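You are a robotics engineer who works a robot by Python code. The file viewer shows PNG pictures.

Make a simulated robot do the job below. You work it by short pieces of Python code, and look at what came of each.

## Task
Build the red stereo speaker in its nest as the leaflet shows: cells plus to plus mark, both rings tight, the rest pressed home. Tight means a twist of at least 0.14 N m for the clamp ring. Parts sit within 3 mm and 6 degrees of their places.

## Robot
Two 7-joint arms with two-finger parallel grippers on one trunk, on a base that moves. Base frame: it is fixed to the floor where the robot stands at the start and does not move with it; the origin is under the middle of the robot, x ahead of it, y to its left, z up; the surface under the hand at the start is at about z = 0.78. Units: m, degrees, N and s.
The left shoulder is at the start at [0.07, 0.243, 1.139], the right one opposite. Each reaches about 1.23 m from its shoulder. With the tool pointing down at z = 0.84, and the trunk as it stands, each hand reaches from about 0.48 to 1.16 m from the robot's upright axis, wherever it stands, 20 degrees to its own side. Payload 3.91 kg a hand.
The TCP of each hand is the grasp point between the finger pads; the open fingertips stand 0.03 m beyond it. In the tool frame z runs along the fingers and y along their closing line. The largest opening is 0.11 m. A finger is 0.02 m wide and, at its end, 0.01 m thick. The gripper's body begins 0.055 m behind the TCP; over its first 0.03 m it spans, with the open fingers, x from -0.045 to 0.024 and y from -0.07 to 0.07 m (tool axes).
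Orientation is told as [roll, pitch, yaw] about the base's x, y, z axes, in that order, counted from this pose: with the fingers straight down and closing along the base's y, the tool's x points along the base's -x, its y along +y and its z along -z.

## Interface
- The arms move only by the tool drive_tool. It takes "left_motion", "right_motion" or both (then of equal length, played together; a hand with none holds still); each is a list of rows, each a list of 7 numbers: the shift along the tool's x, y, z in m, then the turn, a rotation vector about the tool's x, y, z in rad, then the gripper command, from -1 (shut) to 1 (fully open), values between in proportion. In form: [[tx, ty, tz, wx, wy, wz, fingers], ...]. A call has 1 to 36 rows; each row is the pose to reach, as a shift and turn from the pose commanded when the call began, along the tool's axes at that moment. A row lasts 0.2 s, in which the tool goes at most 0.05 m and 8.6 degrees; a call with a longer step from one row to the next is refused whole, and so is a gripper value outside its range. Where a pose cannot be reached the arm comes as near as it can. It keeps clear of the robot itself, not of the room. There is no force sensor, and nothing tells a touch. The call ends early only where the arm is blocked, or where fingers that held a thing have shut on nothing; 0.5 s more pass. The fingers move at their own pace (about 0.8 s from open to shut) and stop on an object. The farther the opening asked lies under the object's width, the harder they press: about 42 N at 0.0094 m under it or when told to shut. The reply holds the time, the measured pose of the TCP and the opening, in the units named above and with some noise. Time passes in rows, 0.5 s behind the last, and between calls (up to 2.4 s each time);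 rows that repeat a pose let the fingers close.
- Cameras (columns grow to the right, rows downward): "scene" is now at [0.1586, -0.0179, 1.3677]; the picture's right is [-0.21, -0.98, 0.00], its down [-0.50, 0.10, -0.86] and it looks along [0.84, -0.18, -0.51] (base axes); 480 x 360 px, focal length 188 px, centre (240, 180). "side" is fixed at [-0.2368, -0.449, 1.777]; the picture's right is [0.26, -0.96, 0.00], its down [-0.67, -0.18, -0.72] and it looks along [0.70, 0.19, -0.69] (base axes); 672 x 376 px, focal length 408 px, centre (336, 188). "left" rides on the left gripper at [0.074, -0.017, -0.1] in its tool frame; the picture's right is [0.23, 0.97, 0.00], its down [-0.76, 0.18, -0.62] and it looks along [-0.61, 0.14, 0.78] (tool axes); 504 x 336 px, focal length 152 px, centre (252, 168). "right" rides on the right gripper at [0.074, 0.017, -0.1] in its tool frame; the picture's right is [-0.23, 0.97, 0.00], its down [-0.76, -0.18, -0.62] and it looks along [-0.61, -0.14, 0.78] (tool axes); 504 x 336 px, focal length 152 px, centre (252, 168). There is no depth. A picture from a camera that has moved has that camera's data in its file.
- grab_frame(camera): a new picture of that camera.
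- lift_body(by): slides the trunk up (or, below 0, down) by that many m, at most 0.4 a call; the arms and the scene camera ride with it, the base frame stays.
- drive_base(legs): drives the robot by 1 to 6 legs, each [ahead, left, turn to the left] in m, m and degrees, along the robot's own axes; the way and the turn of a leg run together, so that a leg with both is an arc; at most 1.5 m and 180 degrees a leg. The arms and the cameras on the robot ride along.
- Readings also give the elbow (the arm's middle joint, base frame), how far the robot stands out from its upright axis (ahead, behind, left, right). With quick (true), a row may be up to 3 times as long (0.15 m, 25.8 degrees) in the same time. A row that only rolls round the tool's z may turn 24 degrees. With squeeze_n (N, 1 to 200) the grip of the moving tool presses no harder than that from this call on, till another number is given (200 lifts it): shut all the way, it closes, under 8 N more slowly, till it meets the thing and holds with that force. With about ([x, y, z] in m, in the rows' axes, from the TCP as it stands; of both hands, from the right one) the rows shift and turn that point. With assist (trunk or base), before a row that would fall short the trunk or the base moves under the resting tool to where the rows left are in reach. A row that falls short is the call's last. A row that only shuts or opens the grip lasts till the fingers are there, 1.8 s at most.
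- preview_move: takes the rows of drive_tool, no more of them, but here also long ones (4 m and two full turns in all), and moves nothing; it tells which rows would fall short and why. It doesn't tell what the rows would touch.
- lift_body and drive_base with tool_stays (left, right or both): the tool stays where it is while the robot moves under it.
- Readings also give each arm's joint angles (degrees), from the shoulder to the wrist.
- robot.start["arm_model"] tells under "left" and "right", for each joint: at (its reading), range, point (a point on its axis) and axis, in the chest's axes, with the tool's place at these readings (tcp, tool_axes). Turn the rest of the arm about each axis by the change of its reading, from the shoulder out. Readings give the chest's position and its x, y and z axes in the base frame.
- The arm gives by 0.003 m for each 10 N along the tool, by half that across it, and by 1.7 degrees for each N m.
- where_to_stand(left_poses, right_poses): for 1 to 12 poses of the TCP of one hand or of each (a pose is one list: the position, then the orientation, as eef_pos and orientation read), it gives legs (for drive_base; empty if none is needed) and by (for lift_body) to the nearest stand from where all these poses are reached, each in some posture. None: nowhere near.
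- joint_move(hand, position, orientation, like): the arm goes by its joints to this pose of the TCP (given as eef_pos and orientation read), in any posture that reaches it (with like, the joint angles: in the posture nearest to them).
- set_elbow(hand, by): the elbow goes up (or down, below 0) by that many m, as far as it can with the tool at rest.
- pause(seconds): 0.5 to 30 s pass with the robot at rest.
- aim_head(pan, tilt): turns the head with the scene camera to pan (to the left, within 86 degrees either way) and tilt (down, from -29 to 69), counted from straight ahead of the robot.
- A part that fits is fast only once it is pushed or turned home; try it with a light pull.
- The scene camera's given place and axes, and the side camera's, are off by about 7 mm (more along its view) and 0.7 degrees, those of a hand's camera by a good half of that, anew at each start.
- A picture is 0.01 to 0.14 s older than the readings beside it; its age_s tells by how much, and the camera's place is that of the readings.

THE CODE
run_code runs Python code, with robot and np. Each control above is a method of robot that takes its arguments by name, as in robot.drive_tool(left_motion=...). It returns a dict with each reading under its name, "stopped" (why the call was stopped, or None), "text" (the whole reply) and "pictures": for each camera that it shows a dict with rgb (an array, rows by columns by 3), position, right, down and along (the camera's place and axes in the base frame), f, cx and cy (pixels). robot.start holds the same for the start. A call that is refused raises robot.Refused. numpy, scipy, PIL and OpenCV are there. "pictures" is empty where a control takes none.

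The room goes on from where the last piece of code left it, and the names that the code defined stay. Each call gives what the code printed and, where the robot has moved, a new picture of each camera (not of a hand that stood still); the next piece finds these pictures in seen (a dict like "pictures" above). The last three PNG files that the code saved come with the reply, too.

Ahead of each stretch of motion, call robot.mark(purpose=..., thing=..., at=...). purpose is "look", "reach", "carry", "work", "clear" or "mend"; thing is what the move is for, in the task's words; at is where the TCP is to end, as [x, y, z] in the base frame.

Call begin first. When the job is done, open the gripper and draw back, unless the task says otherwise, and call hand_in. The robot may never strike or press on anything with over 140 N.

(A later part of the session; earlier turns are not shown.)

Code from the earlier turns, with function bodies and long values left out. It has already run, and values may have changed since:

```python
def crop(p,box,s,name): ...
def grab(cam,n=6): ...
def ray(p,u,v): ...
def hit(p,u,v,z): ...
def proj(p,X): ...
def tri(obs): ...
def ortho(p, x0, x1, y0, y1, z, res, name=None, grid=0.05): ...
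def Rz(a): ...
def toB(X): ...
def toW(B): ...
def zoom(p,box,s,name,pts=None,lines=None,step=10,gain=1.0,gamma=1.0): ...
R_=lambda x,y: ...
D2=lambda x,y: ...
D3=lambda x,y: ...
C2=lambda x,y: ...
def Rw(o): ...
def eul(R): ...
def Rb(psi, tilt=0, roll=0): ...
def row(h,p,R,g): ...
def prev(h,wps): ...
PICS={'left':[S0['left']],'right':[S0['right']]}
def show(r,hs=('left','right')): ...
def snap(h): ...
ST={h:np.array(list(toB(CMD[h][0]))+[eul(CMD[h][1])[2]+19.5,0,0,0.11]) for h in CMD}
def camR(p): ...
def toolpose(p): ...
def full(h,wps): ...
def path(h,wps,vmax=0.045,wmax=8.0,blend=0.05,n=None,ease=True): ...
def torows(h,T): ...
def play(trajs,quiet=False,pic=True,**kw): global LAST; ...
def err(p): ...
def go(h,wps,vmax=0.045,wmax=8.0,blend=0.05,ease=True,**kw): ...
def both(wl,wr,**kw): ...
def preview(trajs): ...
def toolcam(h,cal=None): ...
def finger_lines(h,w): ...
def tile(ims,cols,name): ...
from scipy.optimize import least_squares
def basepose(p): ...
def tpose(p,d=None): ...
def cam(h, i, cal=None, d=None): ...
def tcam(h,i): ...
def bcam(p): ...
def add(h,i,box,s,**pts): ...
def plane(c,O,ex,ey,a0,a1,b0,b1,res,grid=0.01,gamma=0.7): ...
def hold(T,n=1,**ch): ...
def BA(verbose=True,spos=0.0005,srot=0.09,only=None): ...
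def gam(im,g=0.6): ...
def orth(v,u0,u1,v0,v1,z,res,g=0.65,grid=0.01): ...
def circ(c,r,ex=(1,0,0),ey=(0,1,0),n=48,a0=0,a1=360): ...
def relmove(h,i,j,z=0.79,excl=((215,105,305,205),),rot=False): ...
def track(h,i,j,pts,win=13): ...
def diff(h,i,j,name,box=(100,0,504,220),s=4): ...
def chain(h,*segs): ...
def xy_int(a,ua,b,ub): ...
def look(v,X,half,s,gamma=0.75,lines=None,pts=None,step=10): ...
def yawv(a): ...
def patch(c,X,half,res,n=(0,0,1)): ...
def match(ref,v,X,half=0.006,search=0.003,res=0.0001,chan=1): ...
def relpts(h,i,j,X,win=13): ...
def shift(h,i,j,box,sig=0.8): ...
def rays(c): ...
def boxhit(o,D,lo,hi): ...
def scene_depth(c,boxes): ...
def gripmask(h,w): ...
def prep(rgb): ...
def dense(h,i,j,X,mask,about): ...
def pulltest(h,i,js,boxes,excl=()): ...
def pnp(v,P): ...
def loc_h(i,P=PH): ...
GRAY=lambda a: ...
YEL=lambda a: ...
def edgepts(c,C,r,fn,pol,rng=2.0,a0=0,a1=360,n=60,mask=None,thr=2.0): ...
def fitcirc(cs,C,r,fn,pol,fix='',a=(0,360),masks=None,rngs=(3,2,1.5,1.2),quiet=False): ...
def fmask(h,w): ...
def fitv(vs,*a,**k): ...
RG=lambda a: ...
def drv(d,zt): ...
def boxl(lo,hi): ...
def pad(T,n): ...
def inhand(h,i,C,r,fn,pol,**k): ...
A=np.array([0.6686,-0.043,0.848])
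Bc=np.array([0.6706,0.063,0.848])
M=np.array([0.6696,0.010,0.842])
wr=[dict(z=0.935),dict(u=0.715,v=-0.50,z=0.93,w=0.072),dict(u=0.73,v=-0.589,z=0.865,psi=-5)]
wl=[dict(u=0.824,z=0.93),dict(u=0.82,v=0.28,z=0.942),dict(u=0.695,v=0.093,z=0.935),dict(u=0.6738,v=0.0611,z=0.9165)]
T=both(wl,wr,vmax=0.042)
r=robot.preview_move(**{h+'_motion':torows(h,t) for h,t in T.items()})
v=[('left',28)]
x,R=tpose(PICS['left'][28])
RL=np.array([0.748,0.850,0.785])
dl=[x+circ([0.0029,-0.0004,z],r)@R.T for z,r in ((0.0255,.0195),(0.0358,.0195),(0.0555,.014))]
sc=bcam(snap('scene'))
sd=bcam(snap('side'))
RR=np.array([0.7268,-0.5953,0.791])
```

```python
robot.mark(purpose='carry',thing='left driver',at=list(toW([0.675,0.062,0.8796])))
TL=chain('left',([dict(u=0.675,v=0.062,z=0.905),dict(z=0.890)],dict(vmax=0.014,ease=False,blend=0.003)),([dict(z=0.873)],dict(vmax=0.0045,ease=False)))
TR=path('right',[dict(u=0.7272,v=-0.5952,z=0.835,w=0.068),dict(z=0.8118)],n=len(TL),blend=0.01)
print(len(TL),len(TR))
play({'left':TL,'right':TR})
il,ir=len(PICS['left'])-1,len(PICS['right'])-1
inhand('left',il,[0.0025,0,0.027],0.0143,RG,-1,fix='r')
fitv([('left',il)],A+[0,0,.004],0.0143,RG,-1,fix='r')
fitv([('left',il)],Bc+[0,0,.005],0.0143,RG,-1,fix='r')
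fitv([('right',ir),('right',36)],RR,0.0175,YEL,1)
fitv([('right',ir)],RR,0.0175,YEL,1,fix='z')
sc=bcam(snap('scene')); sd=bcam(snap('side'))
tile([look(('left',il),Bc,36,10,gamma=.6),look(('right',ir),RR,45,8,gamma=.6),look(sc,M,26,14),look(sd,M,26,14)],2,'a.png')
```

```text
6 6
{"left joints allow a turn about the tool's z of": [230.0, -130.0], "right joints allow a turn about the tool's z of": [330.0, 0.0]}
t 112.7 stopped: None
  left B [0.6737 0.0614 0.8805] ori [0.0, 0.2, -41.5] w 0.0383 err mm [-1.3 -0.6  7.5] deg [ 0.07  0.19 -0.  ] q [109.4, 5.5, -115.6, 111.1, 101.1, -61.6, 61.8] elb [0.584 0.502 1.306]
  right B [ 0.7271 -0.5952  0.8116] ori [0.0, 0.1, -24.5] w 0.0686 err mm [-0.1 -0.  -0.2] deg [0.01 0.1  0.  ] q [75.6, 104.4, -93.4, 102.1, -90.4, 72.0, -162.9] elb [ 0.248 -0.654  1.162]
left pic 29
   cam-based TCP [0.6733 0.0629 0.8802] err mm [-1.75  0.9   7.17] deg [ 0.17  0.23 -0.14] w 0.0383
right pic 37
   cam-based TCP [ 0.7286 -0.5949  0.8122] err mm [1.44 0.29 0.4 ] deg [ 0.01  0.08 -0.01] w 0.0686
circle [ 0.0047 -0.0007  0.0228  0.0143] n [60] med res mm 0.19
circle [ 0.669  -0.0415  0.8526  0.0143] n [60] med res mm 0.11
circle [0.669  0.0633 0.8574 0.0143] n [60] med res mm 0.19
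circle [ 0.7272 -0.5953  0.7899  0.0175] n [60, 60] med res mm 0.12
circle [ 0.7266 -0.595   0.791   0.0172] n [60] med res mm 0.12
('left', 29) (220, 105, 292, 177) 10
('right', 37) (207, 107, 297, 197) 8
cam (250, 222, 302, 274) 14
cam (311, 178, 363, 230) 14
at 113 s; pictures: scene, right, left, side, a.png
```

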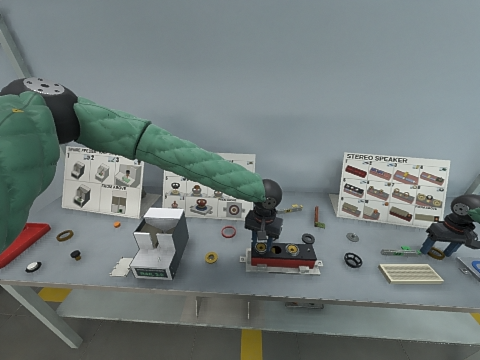

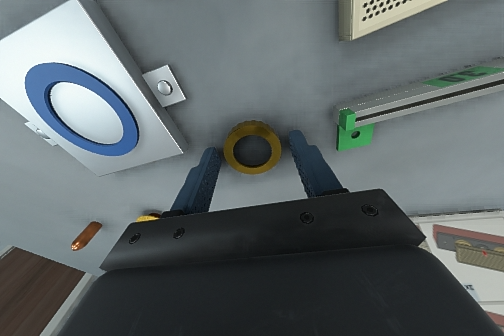

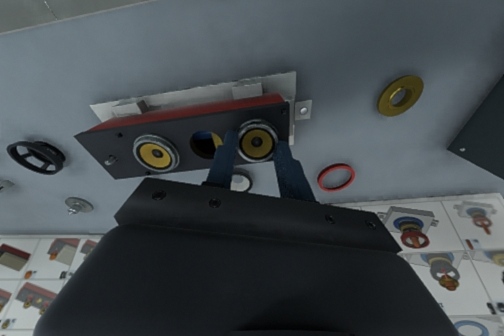

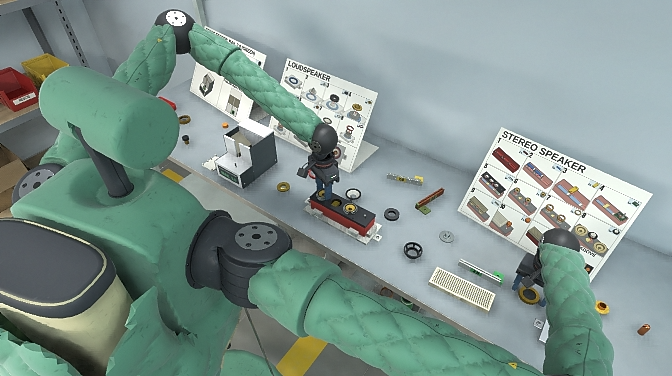

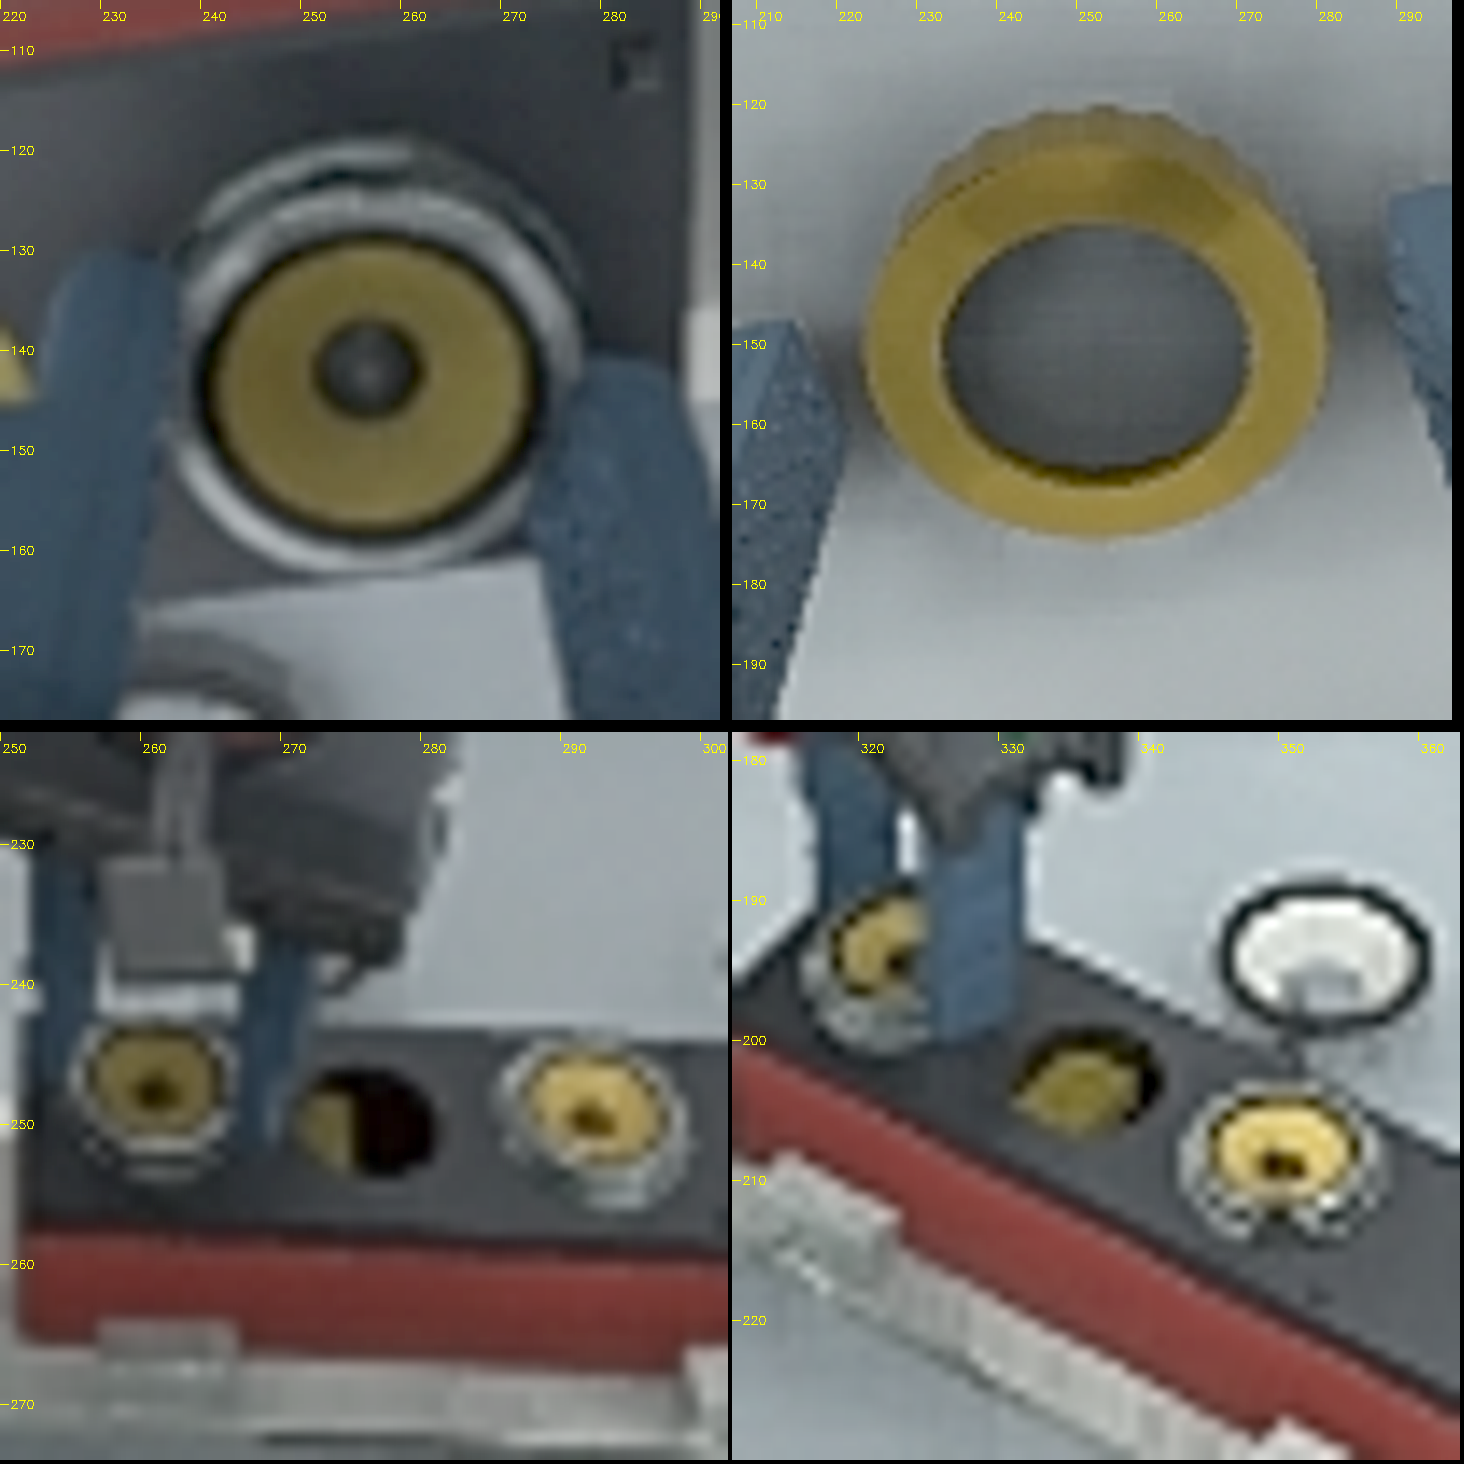

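```python
def fittilt(c,C,r,fn,pol,a=(0,360),fixr=True,mask=None):
    x0=fitcirc([c],C,r,fn,pol,fix='r',a=a,quiet=True,masks=None if mask is None else [mask])
    E=edgepts(c,x0[:3],x0[3],fn,pol,1.8,*a,n=120,mask=mask)
    Dn=np.array([ray(c,*q) for q in E])
    def f(y):
        n=np.array([y[3],y[4],1.]);n/=np.linalg.norm(n)
        t=((y[:3]-c['position'])@n)/(Dn@n); P=c['position']+Dn*t[:,None]
        return (np.linalg.norm(P-y[:3],axis=1)-r)*1000
    o=least_squares(f,np.r_[x0[:3],0,0],loss='cauchy',f_scale=0.3,x_scale=[1e-3]*3+[.05]*2)
    print('centre',o.x[:3].round(4),'normal tilt deg',np.degrees(o.x[3:]).round(1),'res',np.median(abs(o.fun)).round(2)); return o.x
for i in (27,28,29): fittilt(tcam('left',i),[0.003,0,0.026],0.0143,RG,-1); fittilt(tcam('left',i),[0.003,0,0.0255],0.0171,GRAY,1)
fittilt(cam('left',29),Bc+[0,0,.006],0.0143,RG,-1); fittilt(cam('left',29),A+[0,0,.004],0.0143,RG,-1)
fitv([('left',29)],Bc,0.0215,GRAY,2,fix='zr',a=(150,220))
fitv([('left',29)],[0.6696,0.0105,0.8438],0.0173,GRAY,0,fix='z')
print(tpose(PICS['left'][29])[0])
```

```text
centre [ 0.0031 -0.0004  0.026 ] normal tilt deg [0.8 0.5] res 0.05
centre [0.0016 0.0001 0.0274] normal tilt deg [-0.1 -0.4] res 0.05
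centre [ 0.003  -0.0004  0.0263] normal tilt deg [0.5 0.5] res 0.06
centre [ 0.0019 -0.0001  0.0269] normal tilt deg [0.3 0.7] res 0.06
centre [ 0.0034 -0.0003  0.0252] normal tilt deg [-4.   1.2] res 0.05
centre [0.0022 0.     0.0261] normal tilt deg [-4.5  0.7] res 0.07
centre [0.6702 0.0632 0.8551] normal tilt deg [-4.   0.3] res 0.05
centre [ 0.6686 -0.0409  0.8533] normal tilt deg [ 0.2 -0.6] res 0.07
circle [0.6711 0.0631 0.848  0.0215] n [58] med res mm 0.09
circle [0.6702 0.0108 0.8438 0.0171] n [41] med res mm 0.12
[0.6735 0.0622 0.8804]
at 113 s; pictures: none, as the robot has not moved
```

```python
robot.mark(purpose='mend',thing='left driver',at=list(toW([0.674,0.0623,0.879])))
T=chain('left',([dict(u=0.674,v=0.0623,z=0.8815)],dict(vmax=0.005,ease=False)),([dict(z=0.873)],dict(vmax=0.003,ease=False)))
play({'left':T})
il=len(PICS['left'])-1
fittilt(tcam('left',il),[0.003,0,0.026],0.0143,RG,-1)
fittilt(cam('left',il),Bc+[0,0,.005],0.0143,RG,-1); fittilt(cam('left',il),A+[0,0,.004],0.0143,RG,-1)
fitv([('left',il)],Bc,0.0215,GRAY,2,fix='zr',a=(150,220))
tile([look(('left',29),Bc,36,10,gamma=.6),look(('left',il),Bc,36,10,gamma=.6)],2,'a.png')
```

```text
{"left joints allow a turn about the tool's z of": [230.0, -130.0]}
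t 113.9 stopped: None
  left B [0.6735 0.0621 0.8786] ori [0.1, 0.0, -41.4] w 0.0383 err mm [-0.5 -0.2  5.6] deg [ 0.09 -0.04  0.1 ] q [109.3, 5.6, -115.6, 111.3, 100.7, -61.5, 62.3] elb [0.586 0.506 1.306]
left pic 30
   cam-based TCP [0.6742 0.0624 0.8788] err mm [0.24 0.09 5.81] deg [0.15 0.12 0.03] w 0.0383
centre [ 0.0035 -0.0003  0.0246] normal tilt deg [0.4 0.3] res 0.07
centre [0.6706 0.0633 0.8541] normal tilt deg [ 0.2 -0.5] res 0.06
centre [ 0.6688 -0.0412  0.8534] normal tilt deg [ 0.2 -0.6] res 0.09
circle [0.6713 0.0628 0.848  0.0215] n [57] med res mm 0.08
('left', 29) (220, 105, 292, 177) 10
('left', 30) (220, 105, 292, 177) 10
at 114 s; pictures: scene, side, a.png
```

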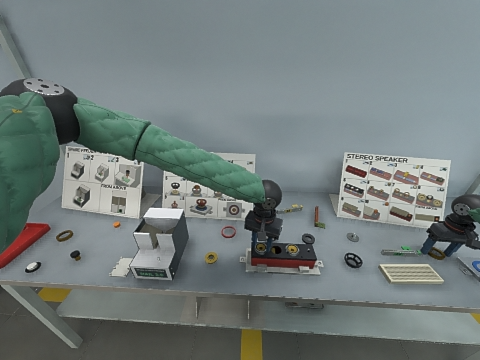

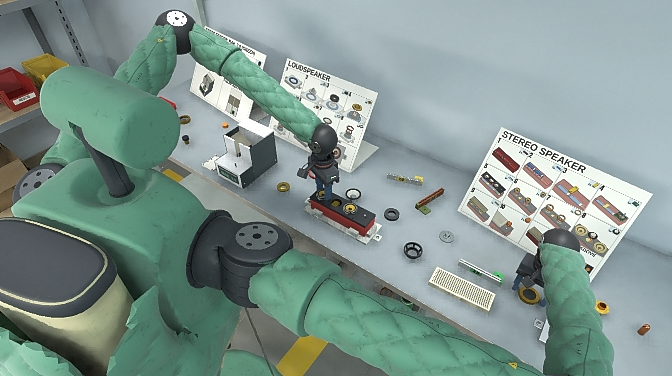

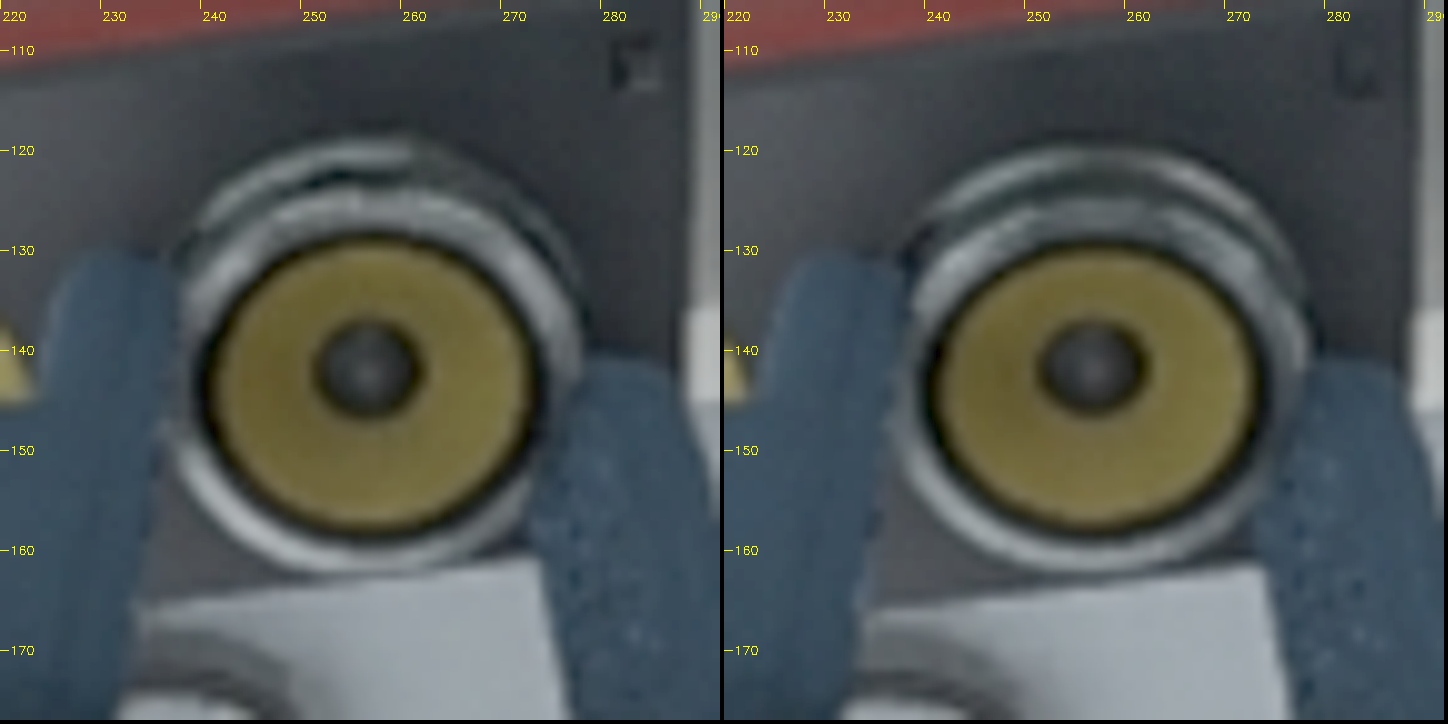

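```python
rg=inhand('right',37,[0,0,0.022],0.0258,YEL,-1,fix='z',a=(80,280))
inhand('right',37,[0,0,0.022],0.0175,YEL,1,fix='z')
robot.mark(purpose='clear',thing='left driver',at=list(toW([0.674,0.0623,0.879])))
TL=hold(path('left',[dict(z=0.879)],ease=False),1,w=0.054)
TR=hold(path('right',[dict(du=-float(rg[0]))],ease=False),1,w=0)
play({'left':TL,'right':TR})
il,ir=len(PICS['left'])-1,len(PICS['right'])-1
fittilt(cam('left',il),Bc+[0,0,.005],0.0143,RG,-1); fittilt(cam('left',il),A+[0,0,.004],0.0143,RG,-1)
inhand('right',ir,[0,0,0.022],0.0258,YEL,-1,fix='z',a=(110,250)); inhand('right',ir,[0,0,0.022],0.0175,YEL,1,fix='z')
wl=[dict(z=0.94),dict(u=0.69,v=0.25,z=0.995,psi=5),dict(u=0.72,v=0.58,z=0.995,psi=50,w=0.072),dict(u=0.742,v=0.83,z=0.91,psi=82),dict(u=0.745,v=0.848,z=0.865,psi=85)]
wr=[dict(z=0.87),dict(u=0.70,v=-0.33,z=0.92,psi=28),dict(u=0.670,v=-0.06,z=0.92,psi=62),dict(u=0.668,v=-0.0432,z=0.895,psi=64)]
T=both(wl,wr)
print(robot.preview_move(**{h+'_motion':torows(h,t) for h,t in T.items()})['text'],len(T['left']))
```

```text
circle [ 0.0003 -0.0003  0.022   0.0261] n [60] med res mm 0.02
circle [ 0.0005 -0.0002  0.022   0.0174] n [60] med res mm 0.11
{"left joints allow a turn about the tool's z of": [230.0, -130.0], "right joints allow a turn about the tool's z of": [330.0, 0.0]}
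t 115.2 stopped: None
  left B [0.6736 0.0623 0.8782] ori [0.1, 0.1, -41.4] w 0.0541 err mm [-0.4  0.  -0.8] deg [0.13 0.06 0.1 ] q [109.3, 5.7, -115.6, 111.4, 100.7, -61.6, 62.4] elb [0.584 0.508 1.302]
  right B [ 0.7268 -0.5956  0.8113] ori [0.1, 0.1, -24.4] w 0.0509 err mm [-0.  -0.4 -0.5] deg [0.11 0.09 0.1 ] q [75.5, 104.7, -93.3, 102.3, -90.2, 71.9, -163.0] elb [ 0.248 -0.653  1.162]
left pic 31
   cam-based TCP [0.6743 0.0627 0.8784] err mm [ 0.32  0.39 -0.62] deg [0.21 0.22 0.03] w 0.0541
right pic 38
   cam-based TCP [ 0.7279 -0.5954  0.8122] err mm [ 1.07 -0.23  0.44] deg [ 0.17 -0.01  0.02] w 0.0509
centre [0.6707 0.0632 0.8537] normal tilt deg [-0.1 -0.2] res 0.08
centre [ 0.6688 -0.0412  0.8533] normal tilt deg [ 0.2 -0.7] res 0.07
circle [ 0.     -0.0003  0.022   0.0263] n [60] med res mm 0.1
circle [ 0.0004 -0.0002  0.022   0.0175] n [60] med res mm 0.12
every row is in reach 22
at 115 s; pictures: scene, right, left, side
```

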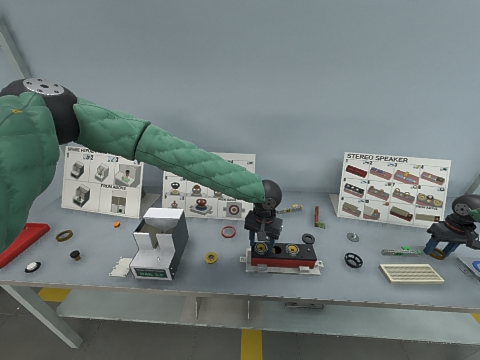

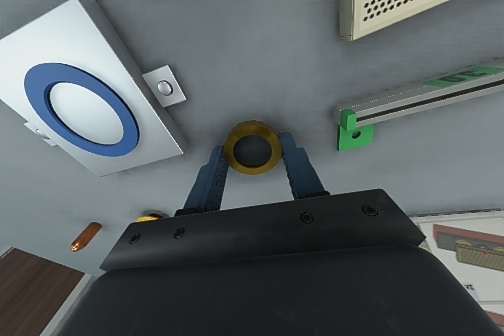

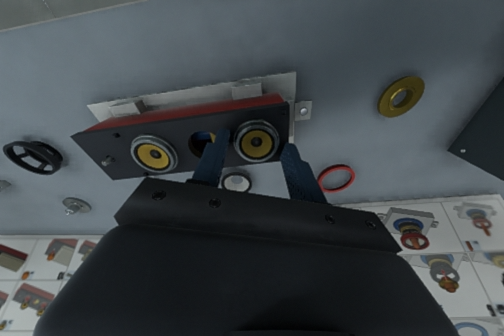

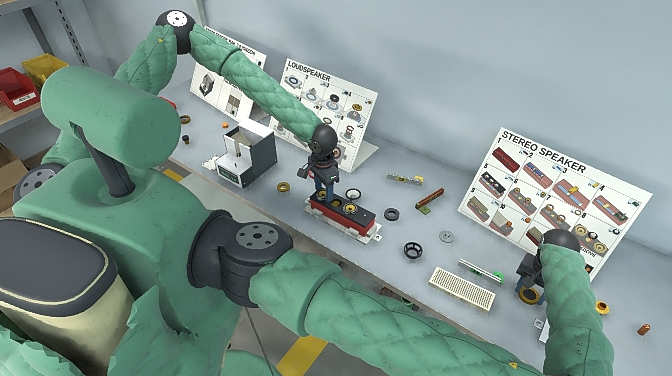

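```python
robot.mark(purpose='carry',thing='right clamp ring',at=list(toW([0.668,-0.0432,0.895])))
play(T)
il,ir=len(PICS['left'])-1,len(PICS['right'])-1
inhand('right',ir,[0,0,0.022],0.0258,YEL,-1,fix='z',a=(110,250))
tile([zoom(PICS['right'][ir],(190,80,340,190),8,None,gamma=.65),zoom(PICS['left'][il],(190,75,450,200),5,None,gamma=.7)],1,'h.png')
```

```text
{"left joints allow a turn about the tool's z of": [260.0, -80.0], "right joints allow a turn about the tool's z of": [330.0, -10.0]}
t 120.8 stopped: None
  left B [0.7452 0.8491 0.8641] ori [0.2, 0.2, 65.5] w 0.0717 err mm [ 0.2  1.1 -0.9] deg [-0.18  0.22 -0.  ] q [107.3, 59.6, -123.9, 85.0, 100.8, -71.9, 91.7] elb [0.26  0.868 1.205]
  right B [ 0.6685 -0.0428  0.8932] ori [-0.1, -0.1, 44.7] w 0.0509 err mm [ 0.5  0.4 -1.8] deg [ 0.05 -0.13  0.2 ] q [79.3, 69.1, -85.1, 136.3, -96.9, 88.9, -162.7] elb [ 0.549 -0.534  1.102]
left pic 32
   cam-based TCP [0.7459 0.8487 0.8647] err mm [ 0.89  0.73 -0.27] deg [-0.4   0.24 -0.02] w 0.0717
right pic 39
   cam-based TCP [ 0.6695 -0.0436  0.8955] err mm [ 1.52 -0.44  0.48] deg [ 0.08 -0.24  0.13] w 0.0509
circle [-0.0002 -0.0001  0.022   0.0264] n [50] med res mm 0.13
at 121 s; pictures: scene, right, left, side, h.png
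```

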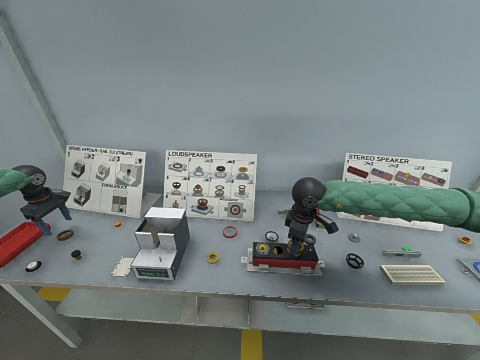

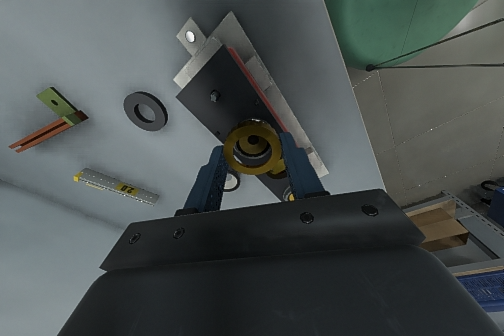

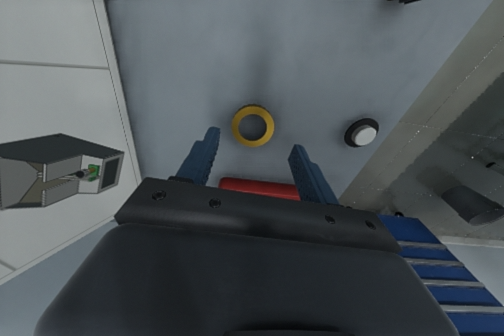

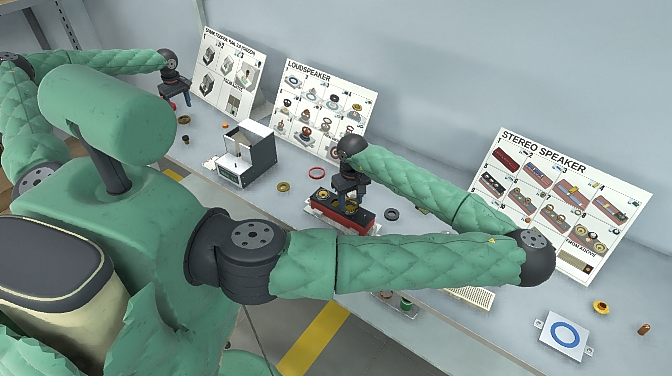

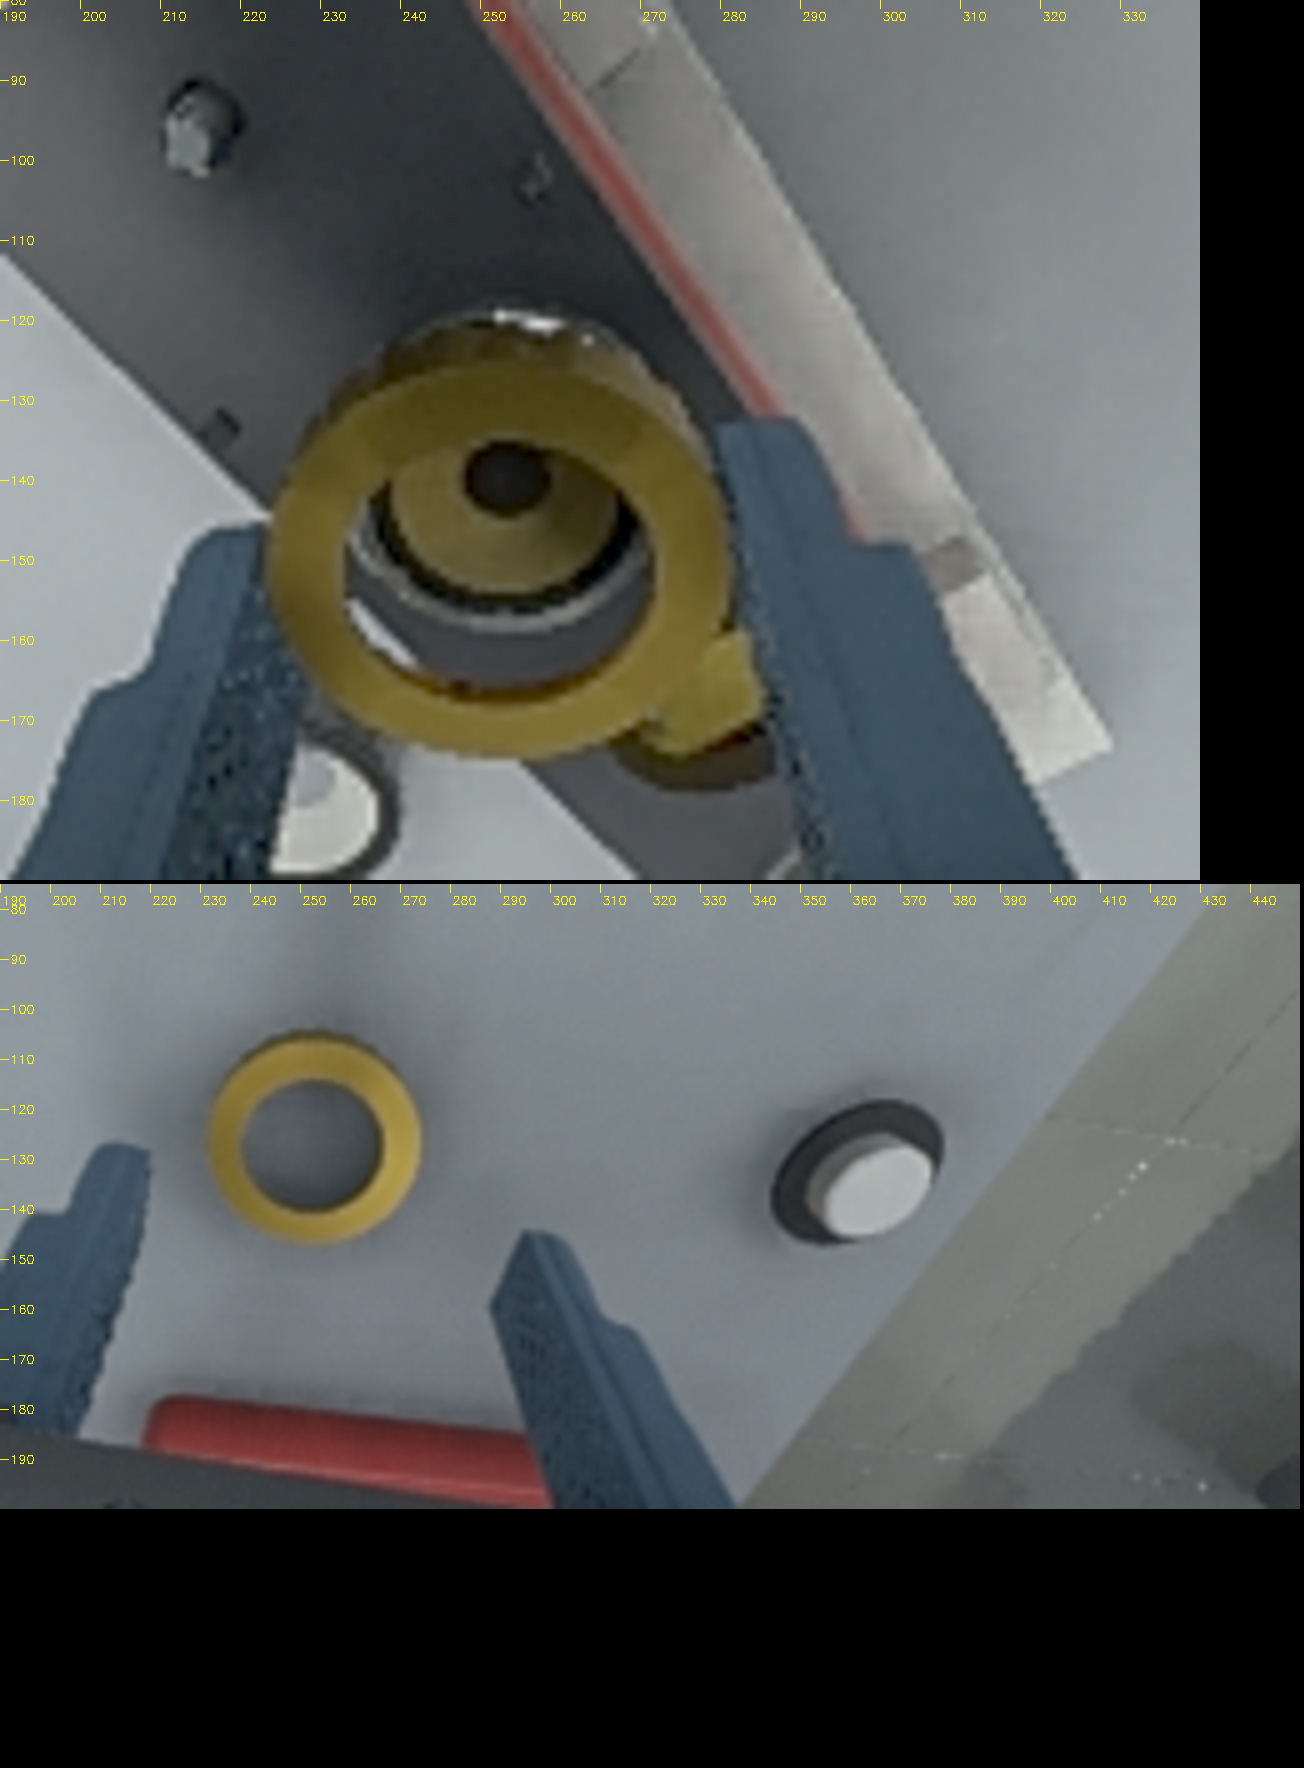

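```python
v=[('right',39)]
x,R=tpose(PICS['right'][39]); print('tcp',x,'ring bottom',x+R@[0,-0.0002,0.0325])
fitv(v,[0.6686,-0.0432,0.8533],0.0143,RG,-1,fix='zr',a=(-25,130),rngs=(2,1.5,1.2))
fitv(v,[0.6686,-0.0432,0.8543],0.0172,GRAY,1,fix='zr',a=(-20,125),rngs=(1.5,1.2))
inhand('right',39,[0,0,0.0415],0.0143,RG,-1,fix='zr',a=(115,270),rngs=(2,1.5,1.2))
# dust cap: calibrate in pic 35, then use in 39
inhand('right',35,[-0.0003,0,0.031],0.0053,RG,1,fix='u')
inhand('right',39,[0,0,0.046],0.0053,RG,1,fix='u',a=(60,330))
print('shaft hole',hit(cam('right',39),215.2,95,0.8438),'shaft top',hit(cam('right',39),213.3,98.2,0.8545))
print('left ring')
fitv([('left',32)],[0.745,0.85,0.790],0.0175,YEL,1,fix='z',rngs=(5,3,2,1.2))
fitv([('left',32)],[0.745,0.85,0.790],0.026,YEL,-1,fix='z',a=(0,200),rngs=(5,3,2,1.2))
rl=[x+circ([0,-0.0002,z],r)@R.T for z,r in ((0.022,.0263),(0.022,.0175),(0.0325,.0263))]
sc=bcam(snap('scene')); sd=bcam(snap('side'))
tile([look(('right',39),A+[0,0,.02],36,10,gamma=.6,lines=rl+[circ([0.6686,-0.0432,0.848],.0215)]),look(sd,A+[0,0,.01],20,18)],2,'a.png')
```

```text
tcp [ 0.669  -0.0432  0.8943] ring bottom [ 0.6692 -0.0433  0.8618]
circle [ 0.6686 -0.0432  0.8533  0.0143] n [60] med res mm 0.11
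circle [ 0.6688 -0.043   0.8543  0.0172] n [60] med res mm 0.12
circle [-0.0001  0.0004  0.0415  0.0143] n [60] med res mm 0.11
circle [-0.0003 -0.      0.0315  0.0058] n [60] med res mm 0.1
circle [0.     0.0005 0.0463 0.0058] n [57] med res mm 0.1
shaft hole [ 0.6688 -0.097   0.8438] shaft top [ 0.6684 -0.0966  0.8545]
left ring
circle [0.7485 0.8514 0.79   0.0174] n [60] med res mm 0.12
circle [0.7479 0.8516 0.79   0.0258] n [60] med res mm 0.0
('right', 39) (217, 114, 289, 186) 10
cam (331, 187, 371, 227) 18
at 121 s; pictures: a.png
```

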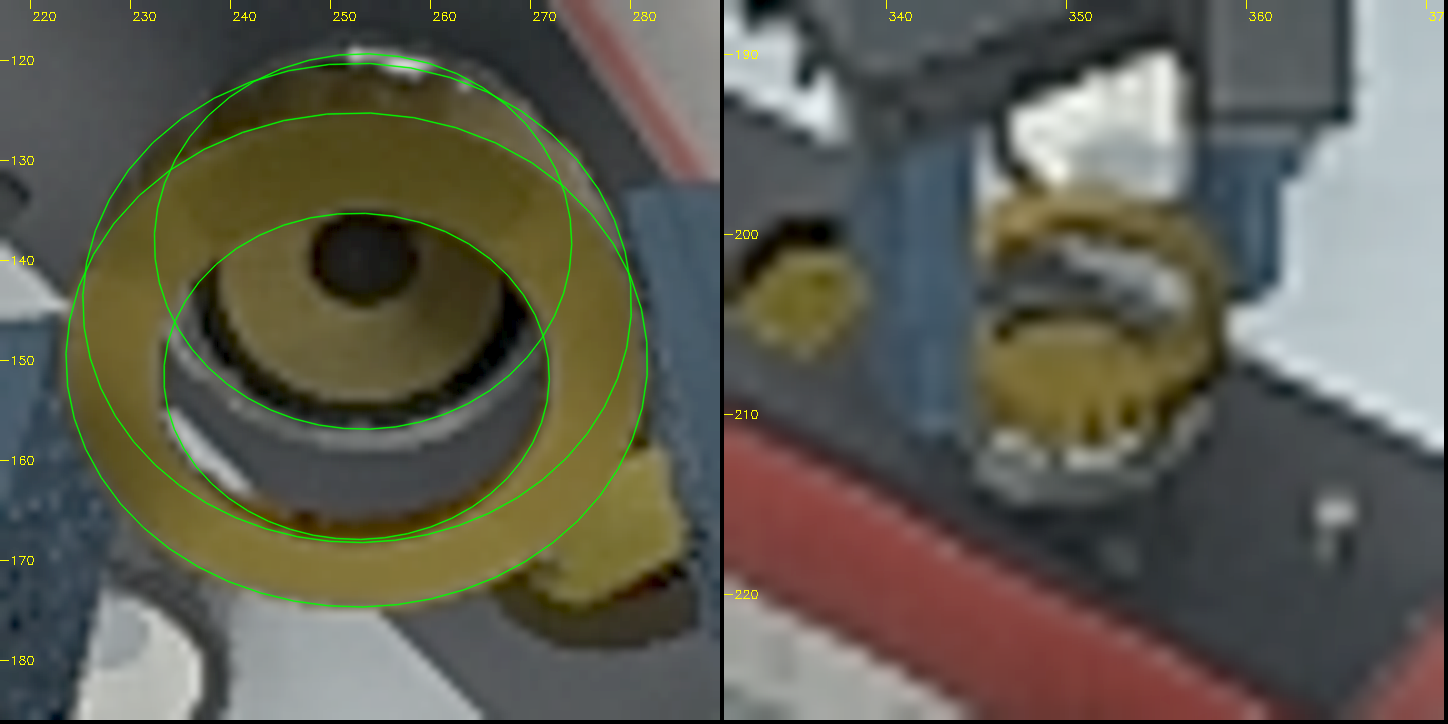

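```python
robot.mark(purpose='carry',thing='right clamp ring',at=list(toW([0.6676,-0.0432,0.8785])))
TR=chain('right',([dict(u=0.6676,v=-0.0432,z=0.888)],dict(vmax=0.004,ease=False)),([dict(z=0.8778)],dict(vmax=0.0026,ease=False)))
TL=path('left',[dict(u=0.7478,v=0.8507,z=0.835,w=0.068),dict(z=0.8124)],n=len(TR),blend=0.01)
print(len(TL),len(TR))
play({'left':TL,'right':TR})
il,ir=len(PICS['left'])-1,len(PICS['right'])-1
relmove('right',39,ir,excl=((165,0,340,205),(330,0,504,336)))
fittilt(tcam('right',39),[0,0,0.022],0.026,YEL,-1,a=(80,280),mask=fmask('right',0.051))
fittilt(tcam('right',ir),[0,0,0.022],0.026,YEL,-1,a=(80,280),mask=fmask('right',0.051))
inhand('right',ir,[0,0,0.031],0.0058,RG,1,fix='u',rngs=(4,3,2,1.2))
inhand('left',il,[0,0,0.022],0.0175,YEL,1,fix='z'); inhand('left',il,[0,0,0.022],0.026,YEL,-1,fix='z',a=(80,280))
sc=bcam(snap('scene')); sd=bcam(snap('side'))
tile([look(('right',ir),A+[0,0,.006],36,10,gamma=.6),look(('left',il),[0.748,0.8515,0.79],45,8,gamma=.6),look(sc,A,20,18),look(sd,A,20,18)],2,'a.png')
```

```text
6 6
{"left joints allow a turn about the tool's z of": [260.0, -80.0], "right joints allow a turn about the tool's z of": [330.0, -10.0]}
t 123.0 stopped: None
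  left B [0.747  0.8517 0.812 ] ori [0.3, -0.2, 65.6] w 0.0687 err mm [-0.8  1.  -0.4] deg [0.23 0.28 0.1 ] q [100.8, 59.2, -120.6, 83.3, 98.0, -69.4, 91.8] elb [0.272 0.867 1.177]
  right B [ 0.6683 -0.043   0.8784] ori [0.0, 0.0, 44.7] w 0.0509 err mm [0.7 0.2 0.6] deg [0.  0.  0.2] q [79.2, 69.0, -87.3, 136.0, -98.5, 87.4, -162.7] elb [ 0.547 -0.532  1.096]
left pic 33
   cam-based TCP [0.7466 0.852  0.8119] err mm [-1.17  1.33 -0.52] deg [0.1  0.28 0.08] w 0.0687
right pic 40
   cam-based TCP [ 0.6685 -0.0432  0.879 ] err mm [0.93 0.05 1.2 ] deg [-0.04 -0.04  0.1 ] w 0.0509
   seen move mm [ -0.22  -0.28 -15.52] n 40 med res 0.26
centre [ 0.094   0.0057 -0.0832] normal tilt deg [ 26.6 107.4] res 0.0
centre [ 0.0926  0.0025 -0.0844] normal tilt deg [35.9 88.3] res 0.0
circle [ 0.     -0.      0.0327  0.0059] n [60] med res mm 0.0
circle [ 0.0003 -0.0013  0.022   0.0174] n [60] med res mm 0.12
circle [ 0.0003 -0.0009  0.022   0.0261] n [60] med res mm 0.1
('right', 40) (216, 115, 288, 187) 10
('left', 33) (210, 103, 300, 193) 8
cam (274, 228, 314, 268) 18
cam (331, 189, 371, 229) 18
at 123 s; pictures: scene, right, left, side, a.png
```

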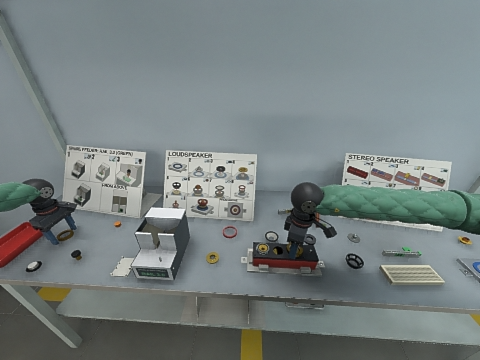

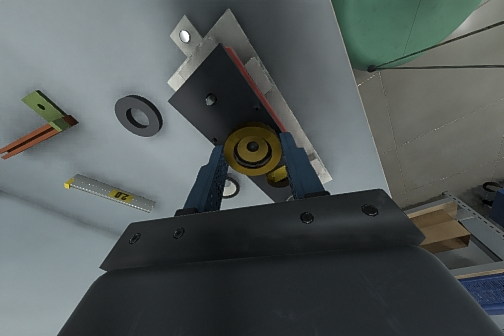

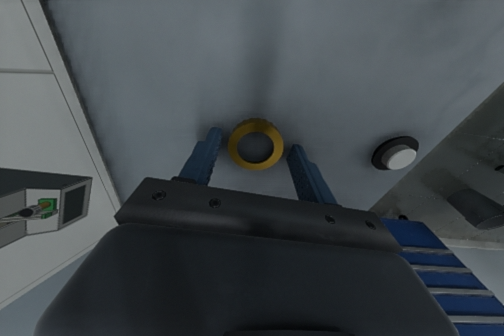

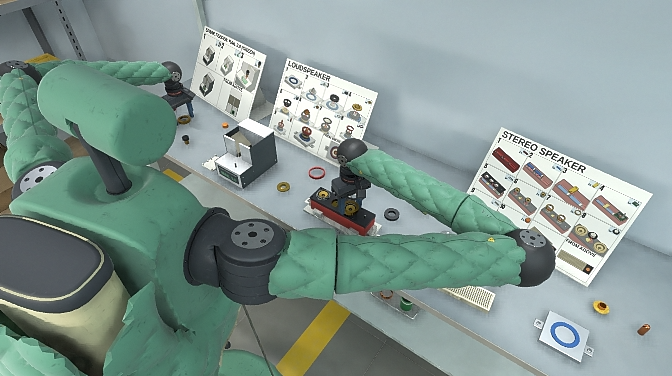

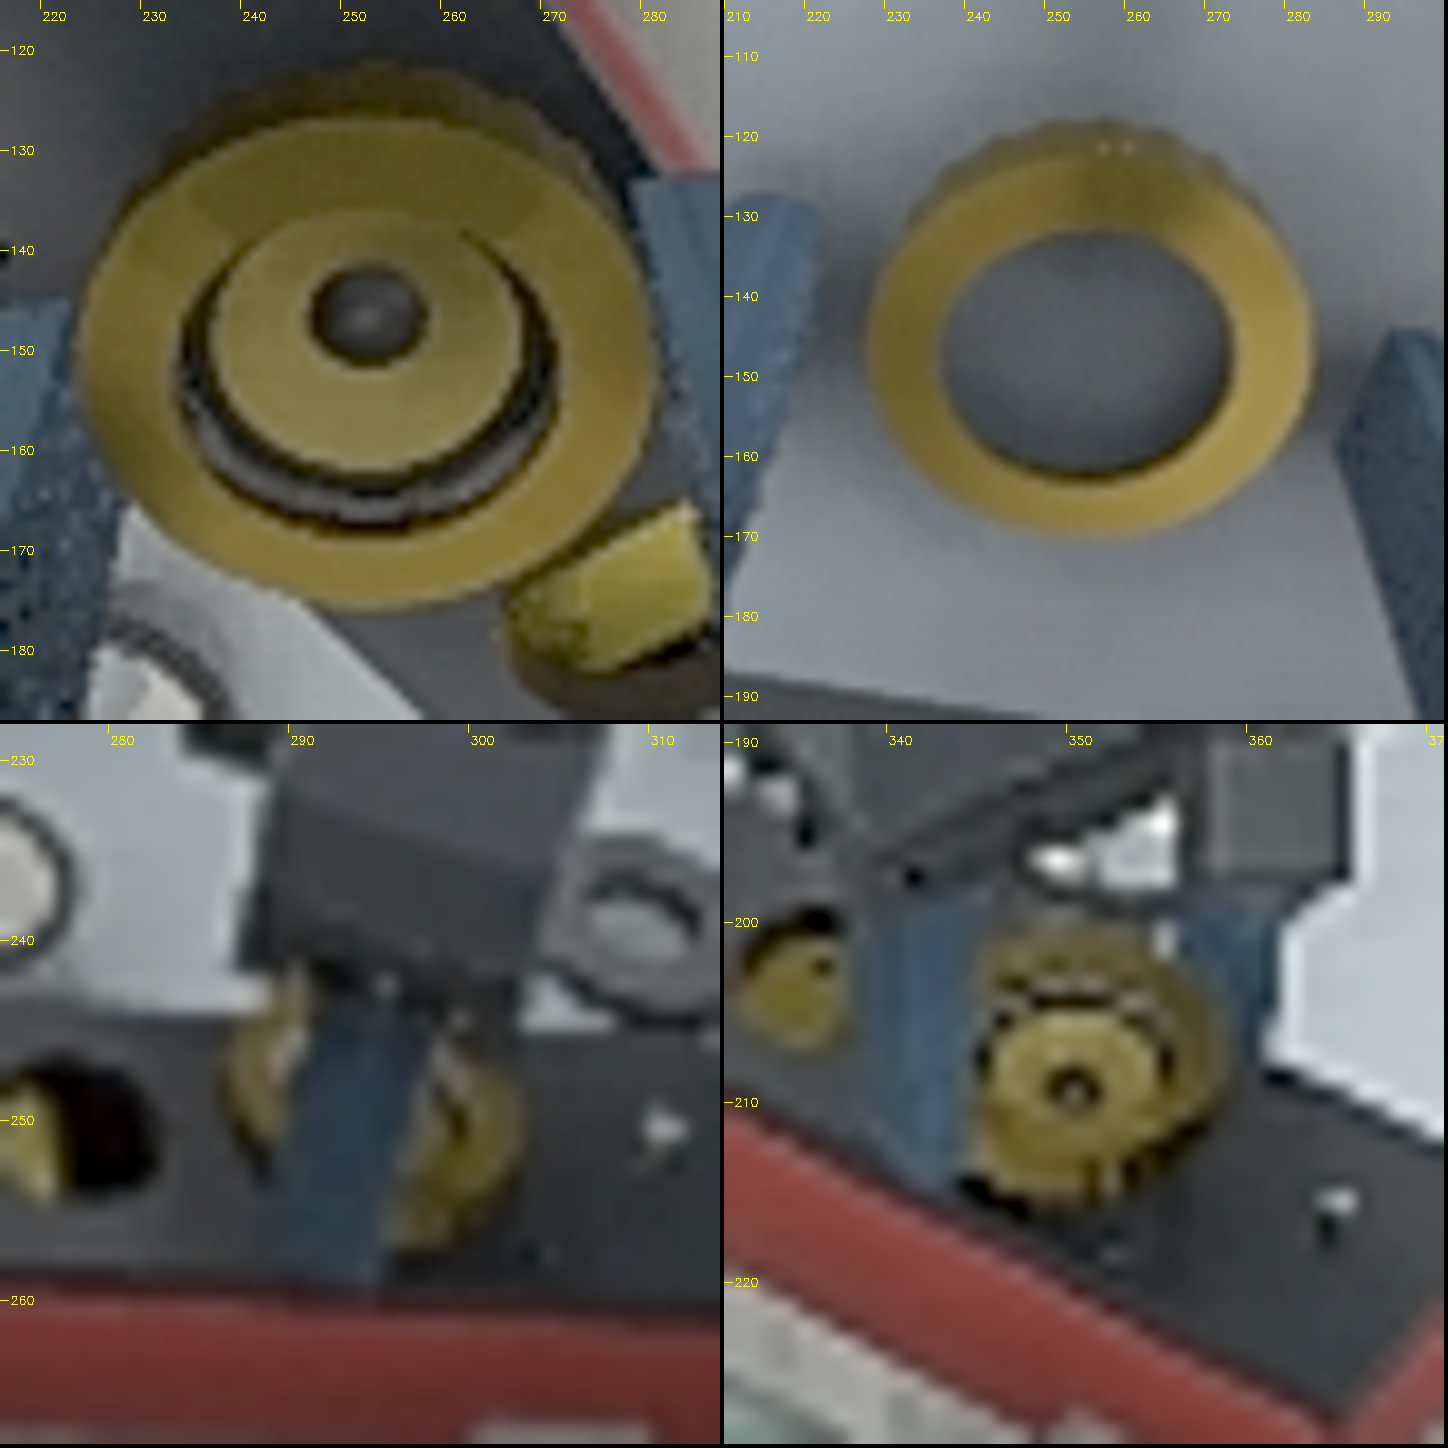

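```python
def ringinfo(h,i,zc=0.031):
    a=inhand(h,i,[0,0,0.0215],0.0259,YEL,-1,fix='ur',a=(130,230),quiet=True)
    b=inhand(h,i,[0,0,zc],0.0058,RG,1,fix='ur',rngs=(4,3,2,1.2),quiet=True)
    c=inhand(h,i,[0,0,zc-.005],0.0143,RG,-1,fix='ur',a=(110,250),rngs=(2,2,1.2),quiet=True)
    print(h,i,'psi',ST[h][3].round(1),'ring top y,z',(a[1:3]*1000).round(2),'cap',(b[1:3]*1000).round(2),'cone',(c[1:3]*1000).round(2),'cap-ring',((b[2]-a[2])*1000).round(2),'tcp',tpose(PICS[h][i])[0].round(4))
def rollrows(h,deg,step=15):
    n=int(np.ceil(abs(deg)/step))+1; v=np.ones(n); v[0]=v[-1]=0.5
    T=np.tile(ST[h],(n,1)); T[:,3]+=deg*np.cumsum(v)/v.sum(); return T
ringinfo('right',39,0.046); ringinfo('right',40)
robot.mark(purpose='work',thing='right clamp ring',at=list(toW([0.6676,-0.0432,0.8765])))
T0=path('right',[dict(z=0.8765,dpsi=-5)],ease=False); keep=ST['right'].copy(); ST['right']=T0[-1].copy(); T1=rollrows('right',-115); ST['right']=keep
play({'right':np.vstack([T0,T1])},squeeze_n=20)
ir=len(PICS['right'])-1; ringinfo('right',ir)
sc=bcam(snap('scene')); sd=bcam(snap('side'))
tile([zoom(PICS['right'][40],(216,115,288,187),10,None,gamma=.6),zoom(PICS['right'][ir],(216,115,288,187),10,None,gamma=.6),look(sc,A,20,18),look(sd,A,20,18)],2,'a.png')
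```

```text
right 39 psi 64.0 ring top y,z [ 0.13 21.2 ] cap [ 0.5  46.21] cone [ 0.35 41.35] cap-ring 25.01 tcp [ 0.669  -0.0432  0.8943]
right 40 psi 64.0 ring top y,z [ 0.41 19.95] cap [-0.   32.64] cone [-0.17 27.38] cap-ring 12.69 tcp [ 0.6684 -0.043   0.8787]
{"right joints allow a turn about the tool's z of": [210.0, -130.0]}
t 125.6 stopped: None
  right B [ 0.6718 -0.0534  0.8785] ori [-0.3, -1.8, -72.7] w 0.0501 err mm [  4.2 -10.2   2. ] deg [-1.64 -0.8   2.8 ] q [76.7, 69.1, -84.2, 136.0, -99.7, 90.1, -45.7] elb [ 0.547 -0.535  1.089]
right pic 41
   cam-based TCP [ 0.6715 -0.0537  0.8814] err mm [  3.92 -10.49   4.85] deg [-1.51 -0.91  2.75] w 0.0501
right 41 psi -56.0 ring top y,z [ 0.  21.5] cap [ 0.31 28.66] cone [-0.76 29.31] cap-ring 7.16 tcp [ 0.6716 -0.0536  0.88  ]
cam (273, 228, 313, 268) 18
cam (331, 189, 371, 229) 18
at 126 s; pictures: scene, right, side, a.png
```

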